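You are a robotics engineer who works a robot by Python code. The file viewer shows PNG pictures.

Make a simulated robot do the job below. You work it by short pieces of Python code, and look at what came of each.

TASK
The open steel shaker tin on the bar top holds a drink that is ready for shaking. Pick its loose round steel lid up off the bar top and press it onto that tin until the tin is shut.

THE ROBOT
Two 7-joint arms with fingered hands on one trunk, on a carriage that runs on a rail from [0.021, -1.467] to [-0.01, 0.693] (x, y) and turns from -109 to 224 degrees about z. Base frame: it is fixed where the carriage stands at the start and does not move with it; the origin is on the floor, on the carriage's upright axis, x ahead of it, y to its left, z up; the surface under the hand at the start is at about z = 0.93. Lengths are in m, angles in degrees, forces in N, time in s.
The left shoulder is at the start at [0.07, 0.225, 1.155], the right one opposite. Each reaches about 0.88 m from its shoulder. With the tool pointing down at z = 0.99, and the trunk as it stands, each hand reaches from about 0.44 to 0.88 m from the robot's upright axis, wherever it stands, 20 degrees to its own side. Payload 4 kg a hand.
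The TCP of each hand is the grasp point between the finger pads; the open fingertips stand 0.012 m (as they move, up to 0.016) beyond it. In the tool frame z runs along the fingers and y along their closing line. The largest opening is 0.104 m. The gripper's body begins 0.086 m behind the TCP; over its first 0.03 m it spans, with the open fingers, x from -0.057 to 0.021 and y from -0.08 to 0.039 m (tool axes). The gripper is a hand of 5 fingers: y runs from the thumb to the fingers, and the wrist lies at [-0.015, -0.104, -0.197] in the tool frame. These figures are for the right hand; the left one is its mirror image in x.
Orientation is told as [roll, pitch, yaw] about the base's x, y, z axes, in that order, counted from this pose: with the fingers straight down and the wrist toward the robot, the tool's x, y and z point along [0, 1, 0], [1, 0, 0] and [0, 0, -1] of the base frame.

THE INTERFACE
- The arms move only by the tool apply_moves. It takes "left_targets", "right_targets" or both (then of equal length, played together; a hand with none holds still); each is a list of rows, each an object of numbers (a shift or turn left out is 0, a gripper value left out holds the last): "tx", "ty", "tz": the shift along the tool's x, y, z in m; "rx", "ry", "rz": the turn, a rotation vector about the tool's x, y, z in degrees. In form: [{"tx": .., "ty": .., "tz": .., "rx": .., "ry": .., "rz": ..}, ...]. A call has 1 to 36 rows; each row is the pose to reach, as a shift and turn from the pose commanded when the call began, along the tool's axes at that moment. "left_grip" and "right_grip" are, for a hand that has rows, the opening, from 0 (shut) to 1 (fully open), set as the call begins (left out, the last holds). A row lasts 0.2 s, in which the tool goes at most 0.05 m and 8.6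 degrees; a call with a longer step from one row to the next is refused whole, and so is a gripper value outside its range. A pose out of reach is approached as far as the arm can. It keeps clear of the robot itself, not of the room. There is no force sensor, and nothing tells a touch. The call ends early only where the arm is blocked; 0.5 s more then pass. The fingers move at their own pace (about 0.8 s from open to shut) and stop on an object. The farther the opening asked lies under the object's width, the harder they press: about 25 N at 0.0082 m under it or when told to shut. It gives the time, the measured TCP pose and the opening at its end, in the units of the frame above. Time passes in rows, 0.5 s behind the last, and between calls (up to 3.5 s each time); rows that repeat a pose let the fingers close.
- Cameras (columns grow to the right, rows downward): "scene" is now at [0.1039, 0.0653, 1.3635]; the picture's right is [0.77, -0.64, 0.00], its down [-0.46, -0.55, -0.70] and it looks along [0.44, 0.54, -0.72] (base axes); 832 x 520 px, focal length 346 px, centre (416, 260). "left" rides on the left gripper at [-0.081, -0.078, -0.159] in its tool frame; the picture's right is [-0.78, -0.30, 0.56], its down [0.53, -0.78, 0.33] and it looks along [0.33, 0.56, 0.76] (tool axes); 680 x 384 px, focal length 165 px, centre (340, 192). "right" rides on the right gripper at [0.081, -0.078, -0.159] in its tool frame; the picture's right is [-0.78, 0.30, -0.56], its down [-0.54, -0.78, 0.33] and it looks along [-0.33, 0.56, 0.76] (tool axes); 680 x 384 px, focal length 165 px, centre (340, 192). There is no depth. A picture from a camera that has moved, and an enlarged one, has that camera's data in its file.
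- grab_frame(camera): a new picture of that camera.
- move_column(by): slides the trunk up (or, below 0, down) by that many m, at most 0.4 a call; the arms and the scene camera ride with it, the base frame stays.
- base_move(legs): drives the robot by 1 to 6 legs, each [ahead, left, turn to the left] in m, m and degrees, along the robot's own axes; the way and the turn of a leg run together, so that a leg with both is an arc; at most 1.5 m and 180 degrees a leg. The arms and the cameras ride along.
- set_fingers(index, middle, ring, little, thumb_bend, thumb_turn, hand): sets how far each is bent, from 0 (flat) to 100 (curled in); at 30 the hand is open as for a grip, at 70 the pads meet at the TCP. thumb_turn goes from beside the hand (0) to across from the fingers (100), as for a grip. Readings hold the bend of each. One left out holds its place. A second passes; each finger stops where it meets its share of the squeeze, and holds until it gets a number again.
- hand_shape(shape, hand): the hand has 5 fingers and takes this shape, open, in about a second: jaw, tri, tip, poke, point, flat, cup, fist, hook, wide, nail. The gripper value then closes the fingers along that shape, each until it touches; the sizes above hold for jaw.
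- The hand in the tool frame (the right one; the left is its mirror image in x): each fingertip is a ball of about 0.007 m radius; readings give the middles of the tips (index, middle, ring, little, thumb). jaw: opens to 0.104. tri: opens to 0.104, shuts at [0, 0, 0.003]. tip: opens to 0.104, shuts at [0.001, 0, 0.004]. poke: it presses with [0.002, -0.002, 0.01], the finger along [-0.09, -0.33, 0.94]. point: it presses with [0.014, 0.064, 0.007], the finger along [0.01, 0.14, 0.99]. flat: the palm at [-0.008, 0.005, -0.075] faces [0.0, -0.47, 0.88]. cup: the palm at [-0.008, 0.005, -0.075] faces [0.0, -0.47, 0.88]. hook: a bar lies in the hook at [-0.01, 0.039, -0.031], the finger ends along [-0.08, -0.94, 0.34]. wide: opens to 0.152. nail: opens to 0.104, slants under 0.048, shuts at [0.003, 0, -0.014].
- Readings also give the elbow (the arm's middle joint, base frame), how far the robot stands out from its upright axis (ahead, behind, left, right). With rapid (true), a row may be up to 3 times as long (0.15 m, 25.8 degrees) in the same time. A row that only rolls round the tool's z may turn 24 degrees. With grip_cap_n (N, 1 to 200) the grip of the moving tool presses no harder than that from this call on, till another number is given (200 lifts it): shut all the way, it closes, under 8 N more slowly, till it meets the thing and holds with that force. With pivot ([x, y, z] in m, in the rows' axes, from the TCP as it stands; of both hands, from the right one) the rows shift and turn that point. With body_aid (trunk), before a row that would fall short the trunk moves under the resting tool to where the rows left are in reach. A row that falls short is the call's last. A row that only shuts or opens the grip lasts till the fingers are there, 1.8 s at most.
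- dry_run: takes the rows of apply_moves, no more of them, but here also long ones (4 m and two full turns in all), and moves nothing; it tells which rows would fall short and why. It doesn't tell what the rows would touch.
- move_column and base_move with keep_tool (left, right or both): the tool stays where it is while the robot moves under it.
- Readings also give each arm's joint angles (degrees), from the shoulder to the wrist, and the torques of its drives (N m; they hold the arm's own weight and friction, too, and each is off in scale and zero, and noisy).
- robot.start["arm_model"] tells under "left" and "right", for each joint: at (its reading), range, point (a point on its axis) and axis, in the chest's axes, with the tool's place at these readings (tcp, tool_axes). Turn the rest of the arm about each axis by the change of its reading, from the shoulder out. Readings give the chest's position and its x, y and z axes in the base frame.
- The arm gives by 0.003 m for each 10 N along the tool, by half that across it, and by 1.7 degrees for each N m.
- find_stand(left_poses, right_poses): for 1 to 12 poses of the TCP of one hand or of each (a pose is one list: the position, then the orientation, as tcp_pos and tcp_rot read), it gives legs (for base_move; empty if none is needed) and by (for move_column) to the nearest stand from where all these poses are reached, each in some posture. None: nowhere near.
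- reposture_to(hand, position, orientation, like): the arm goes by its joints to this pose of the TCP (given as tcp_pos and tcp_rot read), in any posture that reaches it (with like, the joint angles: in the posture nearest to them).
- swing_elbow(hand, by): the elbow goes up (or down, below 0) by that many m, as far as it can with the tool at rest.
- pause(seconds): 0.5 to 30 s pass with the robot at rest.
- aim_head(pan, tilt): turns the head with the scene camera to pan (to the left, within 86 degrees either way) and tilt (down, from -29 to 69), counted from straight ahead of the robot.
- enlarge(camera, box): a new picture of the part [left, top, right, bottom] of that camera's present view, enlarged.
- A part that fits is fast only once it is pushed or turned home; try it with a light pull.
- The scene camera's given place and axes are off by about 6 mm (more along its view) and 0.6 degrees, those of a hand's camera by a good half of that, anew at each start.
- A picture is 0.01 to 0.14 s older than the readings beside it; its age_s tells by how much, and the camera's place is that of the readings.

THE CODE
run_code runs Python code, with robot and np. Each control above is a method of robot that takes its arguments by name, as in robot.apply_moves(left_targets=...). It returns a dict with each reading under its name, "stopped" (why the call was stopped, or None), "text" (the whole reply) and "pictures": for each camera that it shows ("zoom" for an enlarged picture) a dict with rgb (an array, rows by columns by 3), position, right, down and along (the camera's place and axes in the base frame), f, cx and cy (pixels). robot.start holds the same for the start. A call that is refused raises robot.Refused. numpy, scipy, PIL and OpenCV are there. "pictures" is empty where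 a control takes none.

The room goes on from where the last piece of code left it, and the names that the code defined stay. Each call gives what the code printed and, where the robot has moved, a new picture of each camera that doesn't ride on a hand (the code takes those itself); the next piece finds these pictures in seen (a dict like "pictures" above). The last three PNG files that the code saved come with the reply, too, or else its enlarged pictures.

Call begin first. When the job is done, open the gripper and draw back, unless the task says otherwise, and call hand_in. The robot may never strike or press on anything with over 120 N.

Request:
begin()

```text
The code runs in /workdir/runs/start0.
time_s: 0.0
left_tcp_pos: [0.3072, 0.3929, 1.2911]
left_tcp_rot: [0.1, -0.1, 0.1]
left_width: 0.1039
left_shape: jaw
left_bend: [30.0, 30.0, 30.0, 30.0, 30.0, 97.0]
left_fingertips: [[-0.0063, 0.0578, 0.0027], [0.0109, 0.059, 0.0039], [0.0281, 0.0602, -0.0004], [0.043, 0.0566, -0.0195], [0.0003, -0.0585, 0.0018]]
left_joint angles: [42.5, 124.2, 4.6, 112.1, 125.3, -86.5, 20.8]
left_joint torques: [0.09, 8.08, 5.24, -4.38, -0.36, 0.79, -0.04]
left_elbow: [-0.0449, 0.5077, 1.3095]
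right_tcp_pos: [0.4939, 0.0485, 1.2058]
right_tcp_rot: [0.0, 0.1, -0.1]
right_width: 0.1036
right_shape: jaw
right_bend: [30.0, 30.0, 30.0, 30.0, 30.0, 97.0]
right_fingertips: [[0.0058, 0.058, 0.003], [-0.0107, 0.0587, 0.0033], [-0.0282, 0.0589, -0.0006], [-0.044, 0.0562, -0.0187], [-0.0001, -0.0587, 0.0016]]
right_joint angles: [115.9, 11.0, -75.7, 93.6, -100.3, 102.6, -99.8]
right_joint torques: [15.65, 0.62, 4.54, -3.19, -0.79, -0.43, 0.18]
right_elbow: [0.3721, -0.272, 1.3062]
trunk travel left (down, up): [-0.65, 0.29]
robot x, y, heading: [-0.0006, -0.0019, 0.1]
stands out: [0.57, 0.228, 0.915, 1.689]
chest position: [0.0005, 0.0003, 1.1552]
chest axes: [[1.0, 0.0, 0.0], [0.0, 1.0, 0.0], [0.0, 0.0, 1.0]]
head pan, tilt: [50.5, 45.9]
at 0 s; pictures: scene
```

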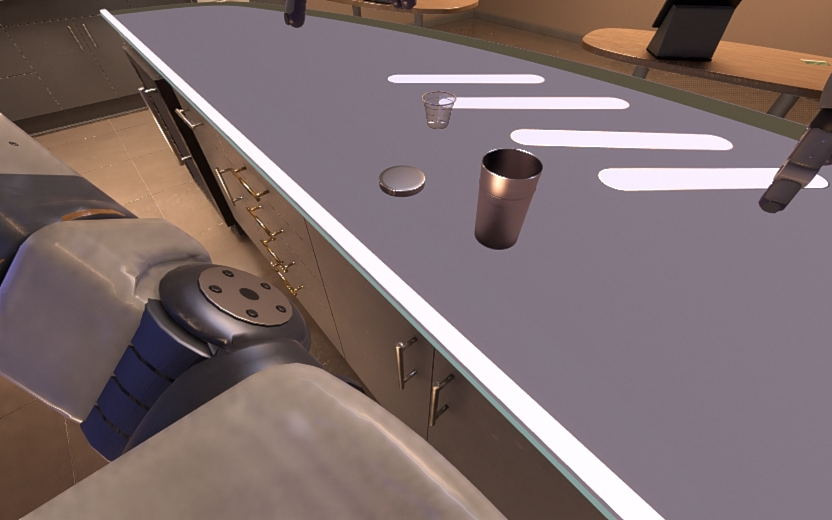

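```python
import numpy as np
from PIL import Image
print(robot.start.keys())
for k,v in robot.start.items():
    if k not in('pictures','text'): print(k,v)
P=robot.start['pictures']['scene']
print({k:v for k,v in P.items() if k!='rgb'})
z=robot.enlarge(camera='scene',box=[360,80,580,270])
print(z['text'])
print({k:v for k,v in z['pictures']['zoom'].items() if k!='rgb'})
Image.fromarray(z['pictures']['zoom']['rgb']).save('z.png')
for c in('left','right'):
    r=robot.grab_frame(camera=c)
    Image.fromarray(r['pictures'][c]['rgb']).save(c+'.png')
    print({k:v for k,v in r['pictures'][c].items() if k!='rgb'})
```

```text
dict_keys(['stopped', 'text', 'time_s', 'left_tcp_pos', 'left_tcp_rot', 'left_width', 'left_shape', 'left_bend', 'left_fingertips', 'left_joint angles', 'left_joint torques', 'left_elbow', 'right_tcp_pos', 'right_tcp_rot', 'right_width', 'right_shape', 'right_bend', 'right_fingertips', 'right_joint angles', 'right_joint torques', 'right_elbow', 'trunk travel left (down, up)', 'robot x, y, heading', 'stands out', 'chest position', 'chest axes', 'head pan, tilt', 'pictures', 'arm_model'])
stopped None
time_s 0.0
left_tcp_pos [0.3072, 0.3929, 1.2911]
left_tcp_rot [0.1, -0.1, 0.1]
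left_width 0.1039
left_shape jaw
left_bend [30.0, 30.0, 30.0, 30.0, 30.0, 97.0]
left_fingertips [[-0.0063, 0.0578, 0.0027], [0.0109, 0.059, 0.0039], [0.0281, 0.0602, -0.0004], [0.043, 0.0566, -0.0195], [0.0003, -0.0585, 0.0018]]
left_joint angles [42.5, 124.2, 4.6, 112.1, 125.3, -86.5, 20.8]
left_joint torques [0.09, 8.08, 5.24, -4.38, -0.36, 0.79, -0.04]
left_elbow [-0.0449, 0.5077, 1.3095]
right_tcp_pos [0.4939, 0.0485, 1.2058]
right_tcp_rot [0.0, 0.1, -0.1]
right_width 0.1036
right_shape jaw
right_bend [30.0, 30.0, 30.0, 30.0, 30.0, 97.0]
right_fingertips [[0.0058, 0.058, 0.003], [-0.0107, 0.0587, 0.0033], [-0.0282, 0.0589, -0.0006], [-0.044, 0.0562, -0.0187], [-0.0001, -0.0587, 0.0016]]
right_joint angles [115.9, 11.0, -75.7, 93.6, -100.3, 102.6, -99.8]
right_joint torques [15.65, 0.62, 4.54, -3.19, -0.79, -0.43, 0.18]
right_elbow [0.3721, -0.272, 1.3062]
trunk travel left (down, up) [-0.65, 0.29]
robot x, y, heading [-0.0006, -0.0019, 0.1]
stands out [0.57, 0.228, 0.915, 1.689]
chest position [0.0005, 0.0003, 1.1552]
chest axes [[1.0, 0.0, 0.0], [0.0, 1.0, 0.0], [0.0, 0.0, 1.0]]
head pan, tilt [50.5, 45.9]
arm_model {'left': {'at': [42.47, 124.2, 4.62, 112.06, 125.34, -86.47, 20.77], 'range': [[-66.0, 170.0], [-23.0, 147.0], [-147.0, 147.0], [2.0, 144.0], [-164.0, 164.0], [-115.0, 115.0], [-172.0, 172.0]], 'point': [[0.07, 0.155, 0.0], [0.07, 0.225, 0.0], [0.0313, 0.3094, 0.0423], [-0.0453, 0.5053, 0.1554], [0.033, 0.4842, 0.2211], [0.2032, 0.4074, 0.3329], [0.2364, 0.4075, 0.289]], 'axis': [[0.0, -1.0, 0.0], [0.7376, 0.0, 0.6752], [0.3795, -0.8271, -0.4146], [0.616, 0.5603, -0.5537], [-0.7823, 0.3527, -0.5135], [-0.2809, -0.9355, -0.2145], [-0.6031, -0.0017, 0.7977]], 'slides': [False, False, False, False, False, False, False], 'tcp': [0.308, 0.3928, 0.1358], 'tool_axes':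 [[-0.0021, 1.0, 0.0006], [1.0, 0.0021, 0.0016], [0.0016, 0.0006, -1.0]]}, 'right': {'at': [115.95, 10.96, -75.71, 93.58, -100.33, 102.62, -99.81], 'range': [[-66.0, 170.0], [-23.0, 147.0], [-147.0, 147.0], [2.0, 144.0], [-164.0, 164.0], [-115.0, 115.0], [-172.0, 172.0]], 'point': [[0.07, -0.155, 0.0], [0.07, -0.225, 0.0], [0.16, -0.2444, 0.0438], [0.3713, -0.2706, 0.1521], [0.3892, -0.1748, 0.1892], [0.3897, 0.0344, 0.2491], [0.4228, 0.0344, 0.2052]], 'axis': [[0.0, -1.0, 0.0], [0.4375, 0.0, -0.8992], [0.8828, -0.1901, 0.4296], [-0.4662, -0.2423, 0.8508], [0.0024, 0.9614, 0.2751], [-0.7867, 0.1716, -0.593], [0.6019, -0.0003, -0.7986]], 'slides': [False, False, False, False, False, False, False], 'tcp': [0.4942, 0.0494, 0.0519], 'tool_axes': [[0.0012, 1.0, 0.0005], [1.0, -0.0012, 0.0001], [0.0001, 0.0005, -1.0]]}}
{'position': array([0.1039, 0.0653, 1.3635]), 'right': array([ 0.7715, -0.6362,  0.    ]), 'down': array([-0.4571, -0.5543, -0.6955]), 'along': array([ 0.4425,  0.5366, -0.7185]), 'f': 346.2, 'cx': 416.0, 'cy': 260.0, 'age_s': 0.033}
2.74 times; it has an f, cx and cy of its own
{'position': array([0.1039, 0.0653, 1.3635]), 'right': array([ 0.7715, -0.6362,  0.    ]), 'down': array([-0.4571, -0.5543, -0.6955]), 'along': array([ 0.4425,  0.5366, -0.7185]), 'f': 947.5, 'cx': 268.2, 'cy': 492.6, 'age_s': 0.033}
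{'position': array([0.2285, 0.3101, 1.4487]), 'right': array([-0.2936, -0.7758, -0.5586]), 'down': array([-0.7775,  0.5337, -0.3326]), 'along': array([ 0.5561,  0.3366, -0.7599]), 'f': 164.8, 'cx': 340.0, 'cy': 192.0, 'age_s': 0.034}
{'position': array([0.4171, 0.1304, 1.3657]), 'right': array([ 0.2962, -0.7775,  0.5548]), 'down': array([-0.7769, -0.534 , -0.3334]), 'along': array([ 0.5555, -0.3322, -0.7623]), 'f': 164.8, 'cx': 340.0, 'cy': 192.0, 'age_s': 0.033}
at 0 s; pictures: z.png, left.png, right.png
```

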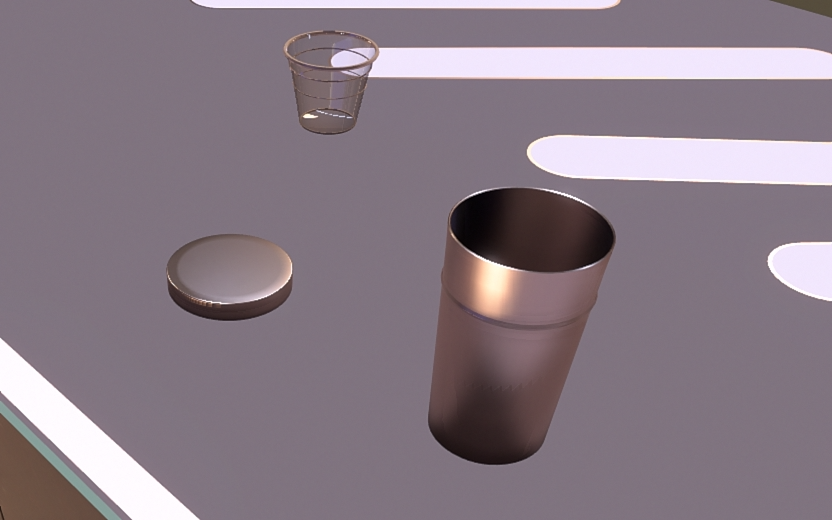

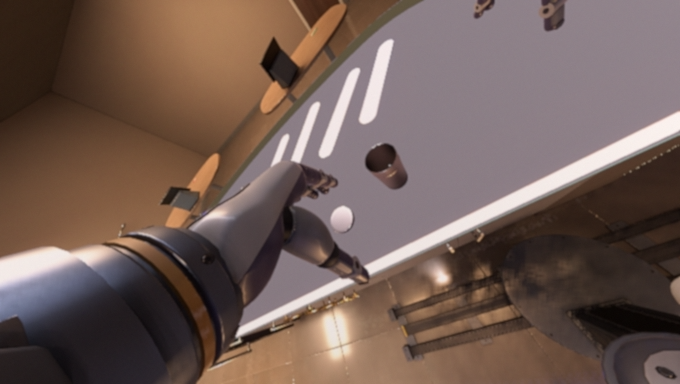

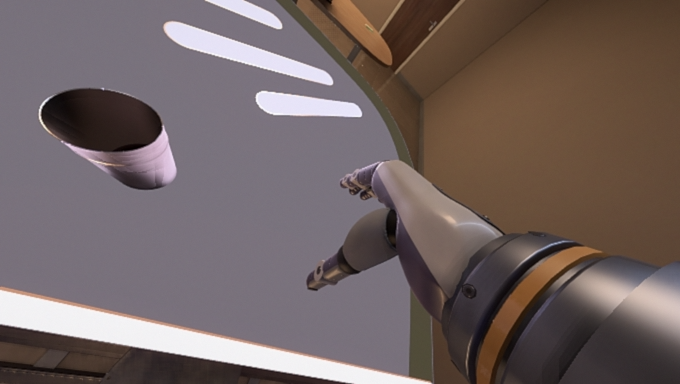

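```python
def ray(P,u,v):
    d=P['along']+P['right']*(u-P['cx'])/P['f']+P['down']*(v-P['cy'])/P['f']
    return d/np.linalg.norm(d)
def hit(P,u,v,z):
    d=ray(P,u,v);return P['position']+d*(z-P['position'][2])/d[2]
def proj(P,X):
    d=np.asarray(X)-P['position'];w=d@P['along']
    return np.stack([P['cx']+P['f']*(d@P['right'])/w,P['cy']+P['f']*(d@P['down'])/w],-1)
def zoom(cam,box,name):
    r=robot.enlarge(camera=cam,box=box)['pictures']['zoom']
    Image.fromarray(r['rgb']).save(name);return r
ZL=zoom('scene',[362,155,442,205],'zl.png')
ZT=zoom('scene',[450,140,580,255],'zt.png')
ZR=zoom('right',[20,70,200,200],'zr.png')
for Z in (ZL,ZT,ZR):print(Z['rgb'].shape,Z['f'],Z['cx'],Z['cy'])
print(hit(P,402,181,.94),hit(P,497,236,.93),hit(P,438,123,.93))
```

```text
(520, 832, 3) 3600.6 561.6 1092.0
(520, 832, 3) 1565.5 -31.7 542.6
(384, 680, 3) 486.8 1004.3 360.4
[0.49397282 0.58640861 0.94      ] [0.52731725 0.34092456 0.93      ] [0.76148718 0.76504596 0.93      ]
at 0 s; pictures: zl.png, zt.png, zr.png
```

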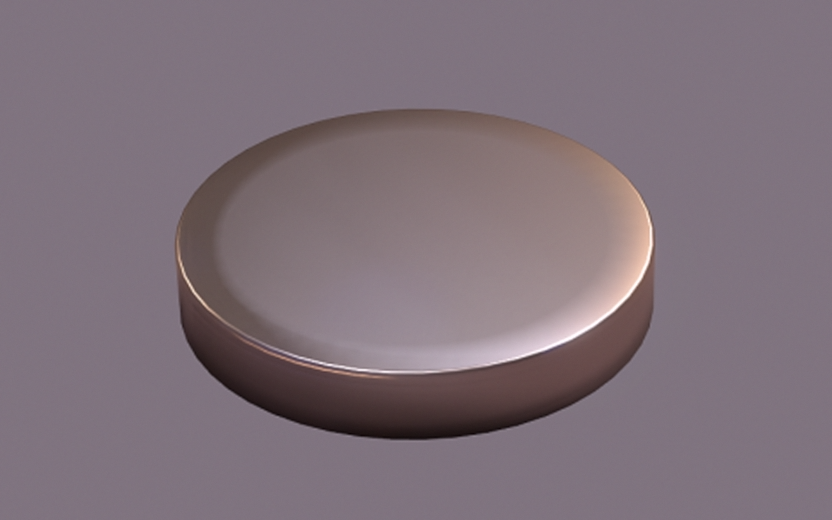

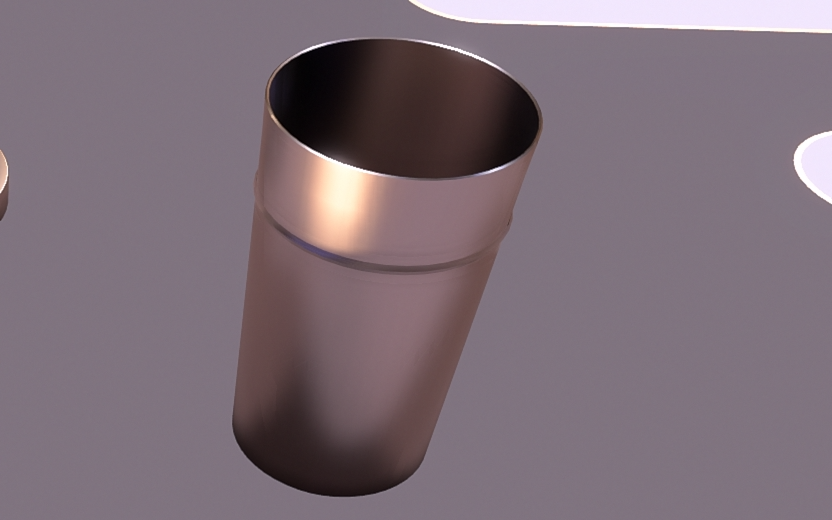

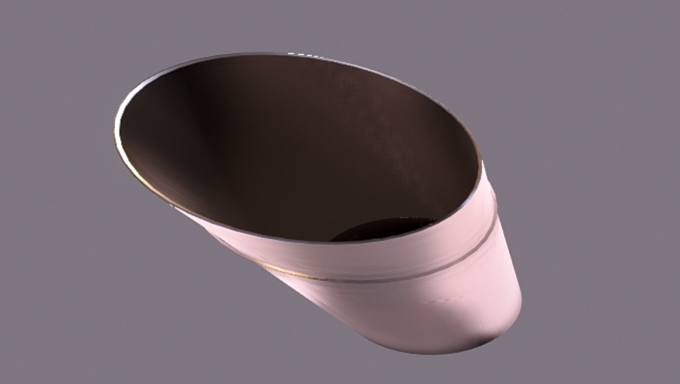

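```python
from scipy.optimize import least_squares
import cv2
def circfit(P,pts,z):
    X=np.array([hit(P,u,v,z)[:2] for u,v in pts])
    r=least_squares(lambda p:np.linalg.norm(X-p[:2],axis=1)-p[2],[*X.mean(0),.04])
    return r.x.round(4),np.abs(r.fun).max().round(4)
lid_top=[(176,241),(416,109),(655,243),(415,374),(240,335),(590,333),(250,146),(590,153)]
lid_bot=[(415,439),(182,322),(651,322),(250,399),(570,404)]
rimS=[(265,94),(380,38),(543,122),(440,180),(330,160),(490,62),(300,53),(510,165)]
botS=[(233,425),(345,496),(424,458),(280,480),(400,484)]
rimR=[(114,130),(255,52),(482,170),(335,243),(175,207),(400,82),(160,74),(440,219)]
for z in(.92,.93,.94,.95):print('lid top',z,circfit(ZL,lid_top,z),'bot',circfit(ZL,lid_bot,z),'tinbot',circfit(ZT,botS,z))
for z in np.arange(1.04,1.12,.01):print(round(z,3),circfit(ZT,rimS,z),circfit(ZR,rimR,z))
ZLL=zoom('left',[315,130,425,240],'zll.png')
```

```text
lid top 0.92 (array([0.5205, 0.622 , 0.0533]), np.float64(0.0011)) bot (array([0.5061, 0.6021, 0.0514]), np.float64(0.0005)) tinbot (array([0.5381, 0.3508, 0.0408]), np.float64(0.0003))
lid top 0.93 (array([0.5111, 0.6094, 0.0521]), np.float64(0.0011)) bot (array([0.497 , 0.59  , 0.0503]), np.float64(0.0005)) tinbot (array([0.5283, 0.3443, 0.0398]), np.float64(0.0003))
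lid top 0.94 (array([0.5017, 0.5969, 0.0509]), np.float64(0.001)) bot (array([0.488 , 0.5779, 0.0491]), np.float64(0.0005)) tinbot (array([0.5185, 0.3379, 0.0389]), np.float64(0.0003))
lid top 0.95 (array([0.4923, 0.5843, 0.0497]), np.float64(0.001)) bot (array([0.4789, 0.5658, 0.0479]), np.float64(0.0004)) tinbot (array([0.5087, 0.3315, 0.038 ]), np.float64(0.0003))
1.04 (array([0.5884, 0.3833, 0.0535]), np.float64(0.0005)) (array([0.5298, 0.3623, 0.0524]), np.float64(0.0009))
1.05 (array([0.5734, 0.3735, 0.0518]), np.float64(0.0005)) (array([0.5263, 0.3552, 0.0508]), np.float64(0.0008))
1.06 (array([0.5584, 0.3636, 0.0502]), np.float64(0.0005)) (array([0.5229, 0.3481, 0.0492]), np.float64(0.0008))
1.07 (array([0.5434, 0.3538, 0.0485]), np.float64(0.0004)) (array([0.5194, 0.341 , 0.0476]), np.float64(0.0008))
1.08 (array([0.5285, 0.344 , 0.0469]), np.float64(0.0004)) (array([0.5159, 0.3338, 0.0459]), np.float64(0.0008))
1.09 (array([0.5135, 0.3341, 0.0452]), np.float64(0.0004)) (array([0.5125, 0.3267, 0.0443]), np.float64(0.0007))
1.1 (array([0.4985, 0.3243, 0.0436]), np.float64(0.0004)) (array([0.509 , 0.3196, 0.0427]), np.float64(0.0007))
1.11 (array([0.4835, 0.3145, 0.0419]), np.float64(0.0004)) (array([0.5056, 0.3125, 0.0411]), np.float64(0.0007))
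1.12 (array([0.4686, 0.3046, 0.0403]), np.float64(0.0004)) (array([0.5021, 0.3054, 0.0395]), np.float64(0.0007))
at 0 s; pictures: zll.png
```

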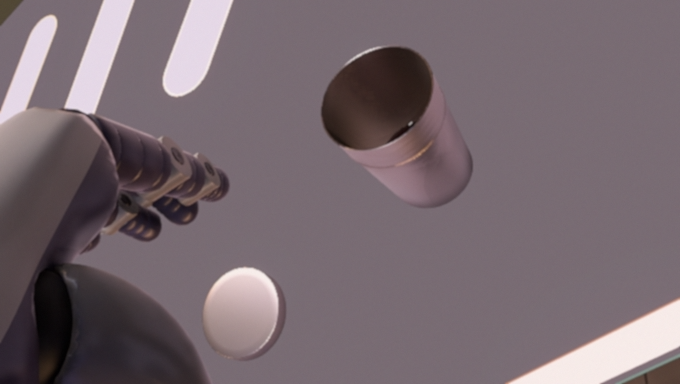

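```python
from scipy.spatial.transform import Rotation as Rot
R0=np.array([[0,1,0],[1,0,0],[0,0,-1.]]).T
def Rof(rpy): return Rot.from_euler('xyz',rpy,degrees=True).as_matrix()@R0
def rpyof(R): return Rot.from_matrix(R@R0.T).as_euler('xyz',degrees=True)
S={'last':robot.start}
def upd(r):
    S['last']=r;return r
def pose(h):
    r=S['last'];return np.array(r[h+'_tcp_pos']),Rof(r[h+'_tcp_rot'])
def rows_to(h,p,rpy,step=.03,ang=6,hold=0,frm=None):
    p0,Ra=pose(h) if frm is None else frm
    Rb=Rof(rpy)
    d=Ra.T@(np.array(p)-p0);rv=Rot.from_matrix(Ra.T@Rb).as_rotvec(degrees=True)
    n=int(max(1,np.ceil(np.linalg.norm(d)/step),np.ceil(np.linalg.norm(rv)/ang)))
    rows=[dict(zip(('tx','ty','tz','rx','ry','rz'),map(float,np.r_[d,rv]*i/n))) for i in range(1,n+1)]
    return rows+[rows[-1]]*hold
def show(r,h):
    print(h,r[h+'_tcp_pos'],r[h+'_tcp_rot'],'w',r[h+'_width'],'j',r[h+'_joint angles'],'el',r[h+'_elbow'],'chest',r['chest position'],'stop',r['stopped'])
def go(h,p,rpy,step=.03,ang=6,hold=1,**k):
    r=upd(robot.apply_moves(**{h+'_targets':rows_to(h,p,rpy,step,ang,hold)},**k));show(r,h);return r
def dry(h,p,rpy):
    r=robot.dry_run(**{h+'_targets':rows_to(h,p,rpy,.05,8)});print(r['text']);return r
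lidLL=[(203,314),(245,267),(279,314),(238,360),(215,280),(268,345)]
rimLL=[(321,108),(392,46),(436,82),(362,151),(340,68),(418,122)]
for z in np.arange(1.07,1.11,.01):print(round(z,3),circfit(ZLL,rimLL,z))
for z in(.94,.95,.96,.97):print(z,circfit(ZLL,lidLL,z))
for yaw in (0,30):
    dry('left',[.485,.575,1.15],[0,0,yaw])
    dry('left',[.485,.575,.95],[0,0,yaw])
    dry('left',[.513,.33,1.1],[0,0,yaw])
```

```text
1.07 (array([0.5251, 0.3277, 0.0471]), np.float64(0.0013))
1.08 (array([0.5173, 0.3272, 0.0459]), np.float64(0.0012))
1.09 (array([0.5094, 0.3267, 0.0446]), np.float64(0.0012))
1.1 (array([0.5016, 0.3263, 0.0434]), np.float64(0.0012))
1.11 (array([0.4938, 0.3258, 0.0421]), np.float64(0.0011))
0.94 (array([0.4924, 0.5708, 0.051 ]), np.float64(0.0023))
0.95 (array([0.4872, 0.5657, 0.05  ]), np.float64(0.0022))
0.96 (array([0.482 , 0.5606, 0.049 ]), np.float64(0.0022))
0.97 (array([0.4768, 0.5555, 0.048 ]), np.float64(0.0021))
every row is in reach
left fingertips at the last pose, as now bent (base frame): [[0.544, 0.569, 1.146], [0.545, 0.586, 1.145], [0.546, 0.603, 1.149], [0.543, 0.618, 1.168], [0.427, 0.575, 1.147]]
every row is in reach
left fingertips at the last pose, as now bent (base frame): [[0.544, 0.569, 0.946], [0.545, 0.586, 0.945], [0.546, 0.603, 0.949], [0.543, 0.618, 0.968], [0.427, 0.575, 0.947]]
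every row is in reach
left fingertips at the last pose, as now bent (base frame): [[0.572, 0.324, 1.097], [0.573, 0.341, 1.096], [0.574, 0.358, 1.1], [0.571, 0.373, 1.119], [0.455, 0.33, 1.098]]
every row is in reach
left fingertips at the last pose, as now bent (base frame): [[0.539, 0.599, 1.146], [0.531, 0.614, 1.145], [0.524, 0.629, 1.149], [0.514, 0.64, 1.168], [0.435, 0.545, 1.147]]
every row is in reach
left fingertips at the last pose, as now bent (base frame): [[0.539, 0.598, 0.946], [0.531, 0.614, 0.945], [0.524, 0.629, 0.949], [0.514, 0.64, 0.968], [0.435, 0.545, 0.947]]
every row is in reach
left fingertips at the last pose, as now bent (base frame): [[0.567, 0.354, 1.097], [0.559, 0.369, 1.096], [0.552, 0.384, 1.1], [0.542, 0.395, 1.119], [0.463, 0.3, 1.098]]
at 0 s; pictures: scene
```

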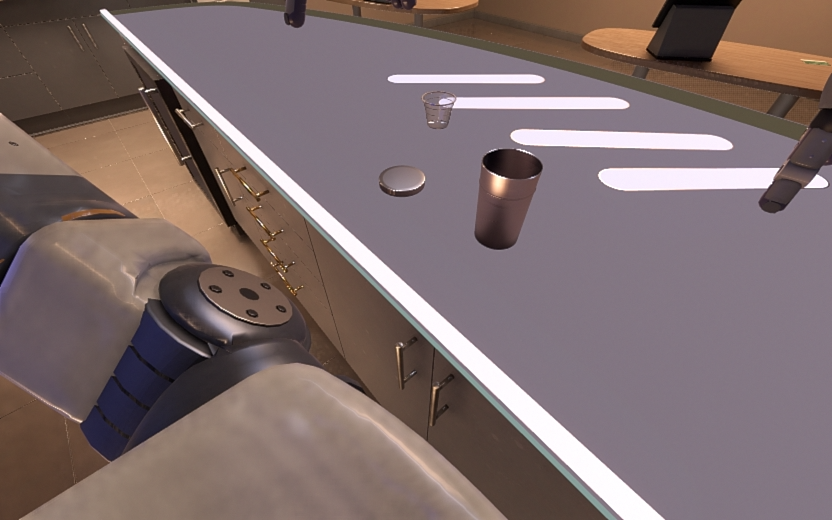

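```python
VIEWS=[]
def zat(cam,X,rad,name=None,keep=None):
    F=robot.grab_frame(camera=cam)['pictures'][cam]
    X=np.array(X)
    rng=np.random.default_rng(0);d=rng.normal(size=(300,3));d/=np.linalg.norm(d,axis=1)[:,None]
    uv=proj(F,X+d*rad);H,W=F['rgb'].shape[:2]
    box=[max(0,uv[:,0].min()),max(0,uv[:,1].min()),min(W,uv[:,0].max()),min(H,uv[:,1].max())]
    Z=robot.enlarge(camera=cam,box=[int(round(b)) for b in box])['pictures']['zoom']
    Z['cam']=cam;Z['what']=keep
    if name:Image.fromarray(Z['rgb']).save(name)
    if keep:VIEWS.append(Z)
    return Z
def sheet(ims,name,cols=2):
    h=max(i.shape[0] for i in ims);w=max(i.shape[1] for i in ims)
    rows=-(-len(ims)//cols);out=np.zeros((rows*h,cols*w,3),np.uint8)
    for k,i in enumerate(ims):out[k//cols*h:k//cols*h+i.shape[0],k%cols*w:k%cols*w+i.shape[1]]=i
    Image.fromarray(out).save(name)
LID=np.array([.483,.568,.95]);TIN=np.array([.512,.328,1.09])
for Z,c,w in((ZL,'scene','lid'),(ZT,'scene','tin'),(ZR,'right','tin')):
    Z['cam']=c;Z['what']=w;VIEWS.append(Z)
go('left',[.40,.42,1.22],[0,0,0])
a=zat('left',LID,.07,keep='lid');b=zat('left',TIN-[0,0,.06],.11,keep='tin')
f1=robot.grab_frame(camera='left')['pictures']['left']
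go('left',[.46,.62,1.12],[0,0,0])
c=zat('left',LID,.07,keep='lid');d=zat('left',TIN-[0,0,.06],.11,keep='tin')
f2=robot.grab_frame(camera='left')['pictures']['left']
sheet([x['rgb'] for x in(f1,f2,a,c,b,d)],'s.png')
```

```text
left [0.4004, 0.4198, 1.2205] [0.1, -0.1, 0.1] w 0.1039 j [28.9, 117.6, 1.5, 111.4, 113.4, -73.8, 20.5] el [0.014, 0.5283, 1.3062] chest [0.0001, 0.0001, 1.1552] stop None
left [0.4595, 0.6183, 1.1174] [-0.3, -0.2, -0.1] w 0.1039 j [26.1, 101.1, -10.1, 81.6, 104.8, -71.1, -10.7] el [0.0621, 0.5605, 1.2203] chest [-0.0002, -0.0008, 1.1513] stop None
at 4 s; pictures: scene, s.png
```

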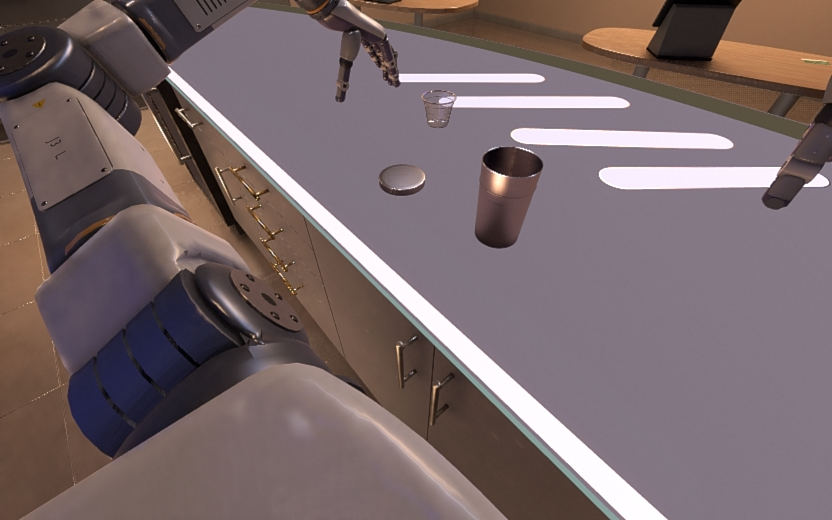

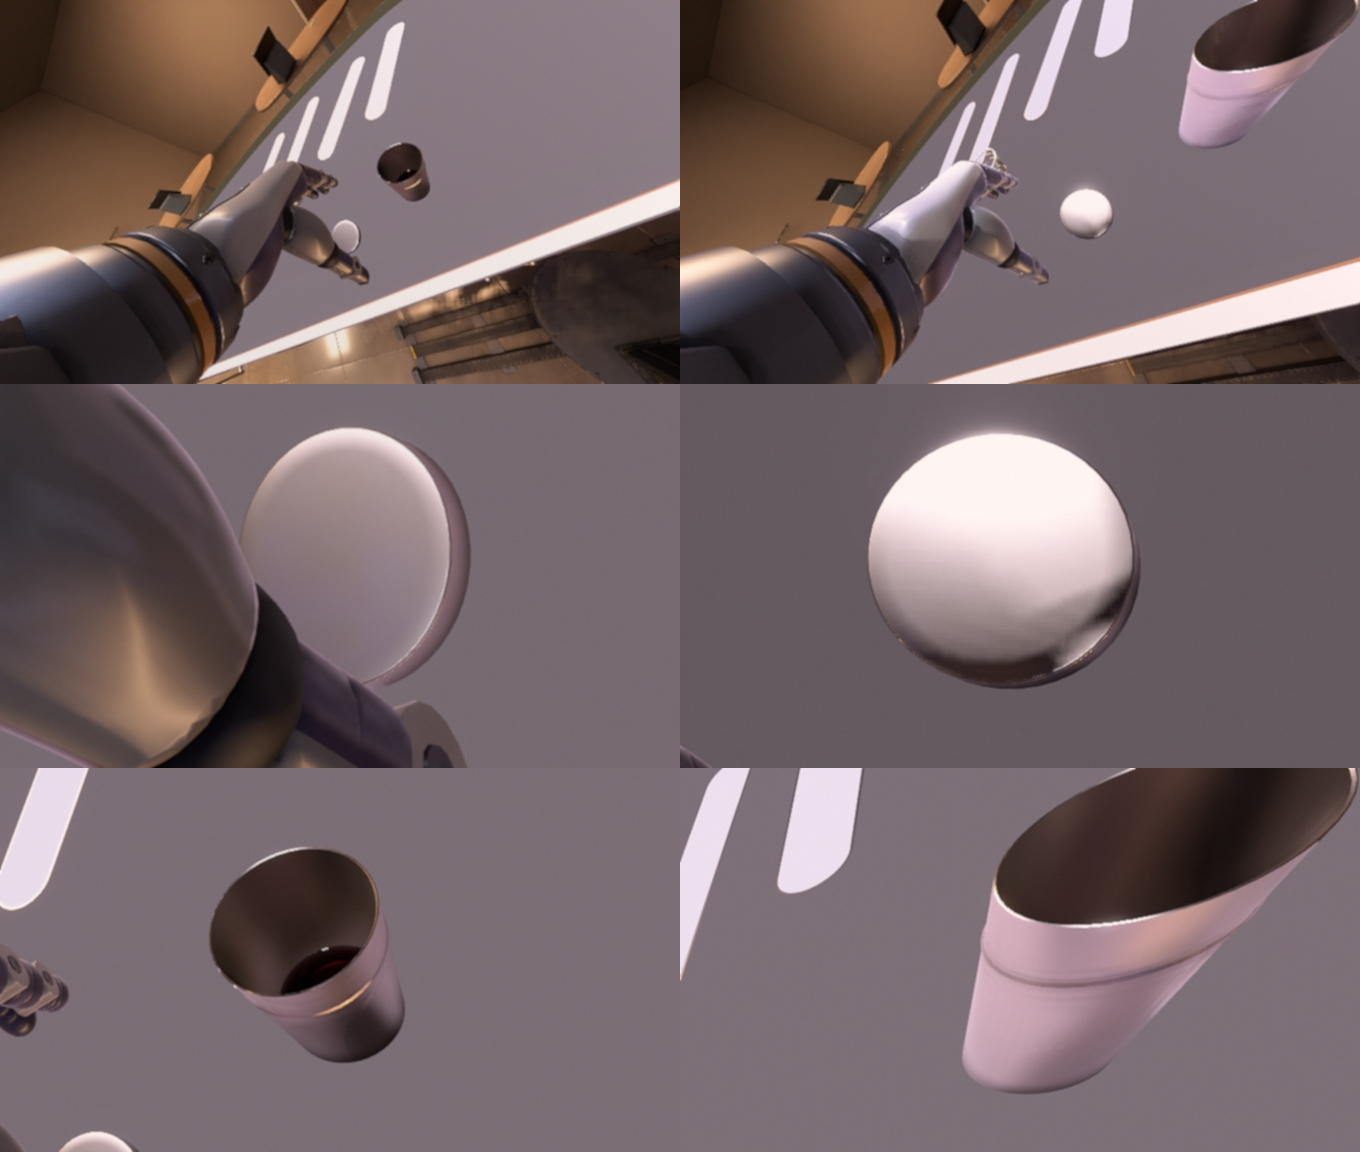

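```python
ims=[]
for p,rpy in (([.47,.58,1.16],[0,0,40]),([.42,.52,1.03],[0,0,20]),([.47,.52,1.2],[0,0,-20]),([.52,.42,1.18],[0,0,10])):
    if p[2]>1.15 and pose('left')[0][2]<1.1: go('left',[*pose('left')[0][:2],1.2],rpyof(pose('left')[1]))
    go('left',p,rpy)
    a=zat('left',LID,.07,keep='lid');b=zat('left',TIN-[0,0,.06],.11,keep='tin')
    ims+=[a['rgb'],b['rgb']]
sheet(ims,'s.png')
```

```text
left [0.4704, 0.5822, 1.1603] [0.3, 0.2, 40.3] w 0.1039 j [9.1, 118.8, -1.5, 94.1, 93.0, -69.4, 46.6] el [0.0662, 0.5237, 1.3157] chest [0.0009, -0.0001, 1.152] stop None
left [0.4203, 0.5191, 1.0283] [0.1, 0.0, 19.9] w 0.1039 j [35.6, 116.0, -39.2, 117.9, 84.6, -49.2, 40.9] el [0.004, 0.5362, 1.2761] chest [0.0004, -0.0008, 1.1559] stop None
left [0.421, 0.5195, 1.2019] [-0.1, -0.1, 20.0] w 0.1039 j [27.7, 119.4, -7.8, 103.0, 104.1, -71.5, 28.3] el [0.0104, 0.5245, 1.3094] chest [-0.0003, -0.0003, 1.1548] stop None
left [0.4688, 0.52, 1.2006] [0.1, 0.1, -20.4] w 0.1039 j [4.3, 111.1, 14.0, 82.6, 123.4, -75.6, -21.8] el [0.0778, 0.5439, 1.28] chest [-0.0003, 0.0005, 1.1539] stop None
left [0.5207, 0.4194, 1.1785] [0.1, 0.0, 10.1] w 0.1039 j [-3.0, 130.8, 9.8, 100.8, 112.8, -54.4, 30.9] el [0.0989, 0.479, 1.3745] chest [-0.0003, 0.0023, 1.1547] stop None
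at 13 s; pictures: scene, s.png
```

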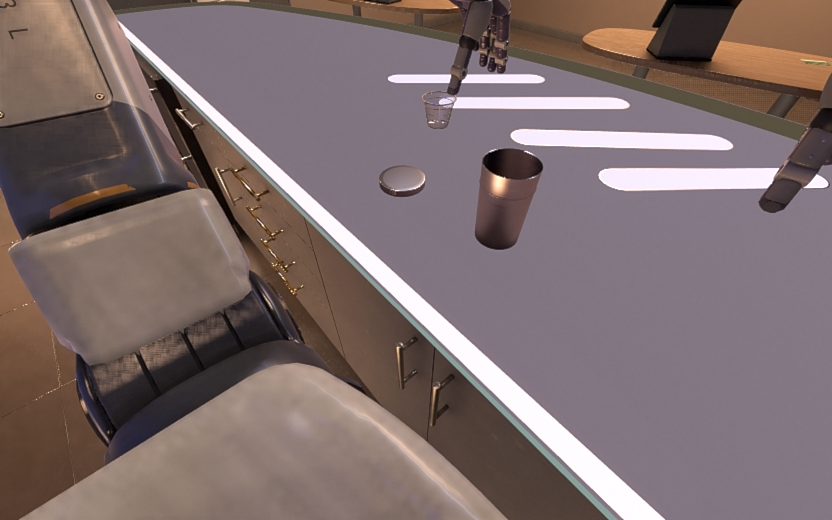

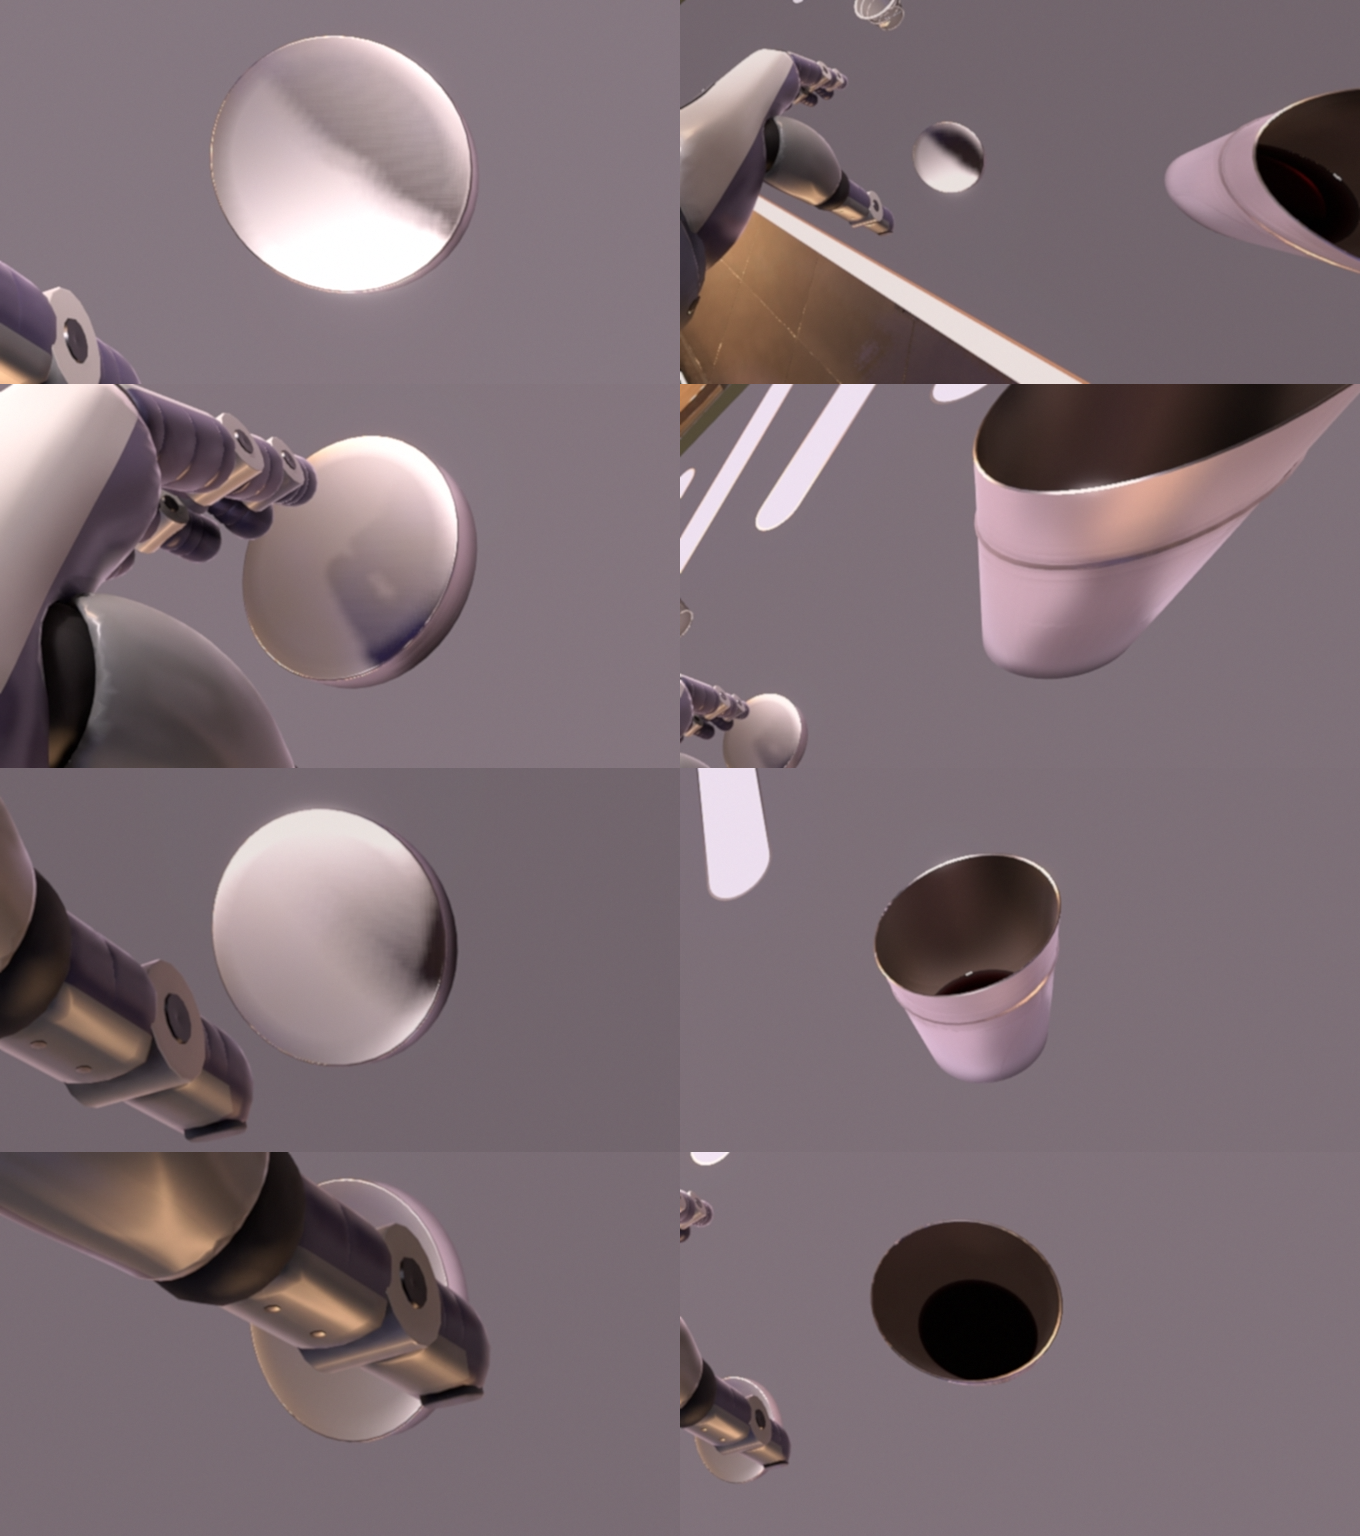

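```python
from scipy.ndimage import map_coordinates,gaussian_filter
from scipy.spatial import ConvexHull
CAMS=['left','right','scene']
def corr(Z,e):
    A=np.c_[Z['right'],Z['down'],Z['along']]
    U,_,Vt=np.linalg.svd(A);A=U@Vt
    B=A@Rot.from_rotvec(e[3:]).as_matrix()
    return dict(Z,position=Z['position']+A@e[:3],right=B[:,0],down=B[:,1],along=B[:,2])
TH=np.linspace(0,2*np.pi,90,endpoint=False)
def circ(c,r,th=TH,R=np.eye(3)): return np.array(c)+(r*np.c_[np.cos(th),np.sin(th),0*th])@R.T
# g: lid x,y,ztop,r ; table z ; tin x,y,zrim,rrim,rbase, tin base z
def circles(g,what):
    if what=='lid':return [((g[0],g[1],g[2]),g[3]),((g[0],g[1],g[4]),g[3])]
    return [((g[5],g[6],g[7]),g[8]),((g[5],g[6],g[10]),g[9])]
def edges(Z,Zc,cs,w,thr=5):
    im=gaussian_filter(Z['rgb'].astype(float),(1,1,0));H,W=im.shape[:2]
    uv=[proj(Zc,circ(c,r)) for c,r in cs];al=np.vstack(uv)
    hv=set(ConvexHull(al).vertices);out=[];n=len(TH)
    for k,u in enumerate(uv):
        for i in range(n):
            if not all(k*n+(i+j)%n in hv for j in(-2,0,2)):continue
            t=u[(i+1)%n]-u[i-1];nr=np.array([t[1],-t[0]])/np.linalg.norm(t)
            if nr@(u[i]-u.mean(0))<0:nr=-nr
            s=np.arange(w+4,-w-3,-.25);q=u[i]+s[:,None]*nr
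            if q.min()<1 or q[:,0].max()>W-2 or q[:,1].max()>H-2:continue
            pr=np.stack([map_coordinates(im[...,c],[q[:,1]-.5,q[:,0]-.5],order=1) for c in range(3)],1)
            bg=np.median(im[::8,::8].reshape(-1,3),0)
            if np.linalg.norm(pr[:12].mean(0)-bg)>22:continue
            gr=np.linalg.norm(np.gradient(pr,axis=0),axis=1)*4
            pk=[j for j in range(2,len(s)-2) if gr[j]>=gr[j-1] and gr[j]>gr[j+1] and gr[j]>thr]
            if pk:out.append((k,TH[i],q[pk[0]],nr))
    return out
def cres(Zc,c,r,pts,R=np.eye(3)):
    # pixel distance from points to projected circle
    u=proj(Zc,circ(c,r,np.linspace(0,2*np.pi,361),R));m=(u[1:]+u[:-1])/2;t=u[1:]-u[:-1]
    nr=np.c_[t[:,1],-t[:,0]]/np.linalg.norm(t,axis=1)[:,None]
    j=np.argmin(((pts[:,None]-m[None])**2).sum(2),1)
    return ((pts-m[j])*nr[j]).sum(1)
g0=np.array([.483,.567,.953,.049,.937,.512,.328,1.09,.0448,.038,.94])
x=np.r_[g0,np.zeros(18),np.zeros(6*len(VIEWS))]
def vc(x,i):
    Z=VIEWS[i];k=CAMS.index(Z['cam']);return corr(Z,x[11+6*k:17+6*k]+x[29+6*i:35+6*i])
man={0:[(0,lid_top),(1,lid_bot)],1:[(0,rimS),(1,botS)],2:[(0,rimR)]}
def resid(x,OB):
    out=[]
    for i,ob in OB.items():
        Zc=vc(x,i);cs=circles(x,Zc['what'])
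        for k,pts in ob:
            pts=np.array(pts,float)
            out.append(cres(Zc,*cs[k],pts)/1.0)
    return np.concatenate(out)
def prior(x):
    e=x[11:29].reshape(3,6);sg=np.array([[.002]*3+[np.radians(.25)]*3]*2+[[.004]*3+[np.radians(.4)]*3])
    v=x[29:].reshape(-1,6)/np.array([.0004]*3+[np.radians(.08)]*3)
    return np.r_[(e/sg).ravel(),v.ravel(),(x[10]-x[4])/.003]
def fit(x,OB):
    def f(x):
        r=resid(x,OB);r=np.sign(r)*np.sqrt(np.log1p(r**2))*.7
        return np.r_[r,prior(x)]
    return least_squares(f,x,x_scale=.001,max_nfev=25).x
import time;t0=time.time()
for w in(22,10,4):
    OB={}
    for i,Z in enumerate(VIEWS):
        if i in man and w>20:OB[i]=man[i];continue
        E=edges(Z,vc(x,i),circles(x,Z['what']),w)[::2]
        ob=[(k,[e[2] for e in E if e[0]==k]) for k in(0,1)];ob=[o for o in ob if len(o[1])]
        if ob:OB[i]=ob
    x=fit(x,OB);r=resid(x,OB)
    print(w,x[:11].round(4),np.median(abs(r)).round(2),len(r),time.time()-t0)
print(x[11:29].reshape(3,6)*[1000,1000,1000,57.3,57.3,57.3])
def draw(Z,Zc,cs,pts=()):
    im=Z['rgb'].copy()
    for c in cs:
        for u in proj(Zc,circ(c[0],c[1],TH,*c[2:])):
            if np.abs(u).max()<3000:cv2.circle(im,tuple(int(a) for a in u),1,(0,255,0),-1)
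    for p in pts:cv2.circle(im,tuple(int(a) for a in p),2,(255,0,0),-1)
    return im
sheet([cv2.resize(draw(Z,vc(x,i),circles(x,Z['what']),[p for o in OB.get(i,[]) for p in o[1]]),(612,346)) for i,Z in enumerate(VIEWS)],'s.png',3)
```

```text
22 [0.4914 0.5689 0.9474 0.0491 0.9329 0.5177 0.3271 1.082  0.0452 0.0387
 0.9354] 0.5 409 28.058335542678833
10 [0.4915 0.5695 0.9472 0.0491 0.9323 0.5174 0.3271 1.082  0.0455 0.0387
 0.9355] 0.39 533 63.89200305938721
4 [0.4915 0.5691 0.9474 0.0492 0.9326 0.5175 0.327  1.082  0.0455 0.0387
 0.9356] 0.38 525 100.21327757835388
[[-1.21621036  1.13135689 -3.51365495  0.23015661 -0.02610729  0.3087693 ]
 [ 0.7970883  -0.07973153  3.32874663 -0.08436926  0.27177422  0.03023651]
 [ 3.15424709  3.07515815  1.86867386 -0.42653441  0.35981245  0.26811577]]
at 13 s; pictures: s.png
```

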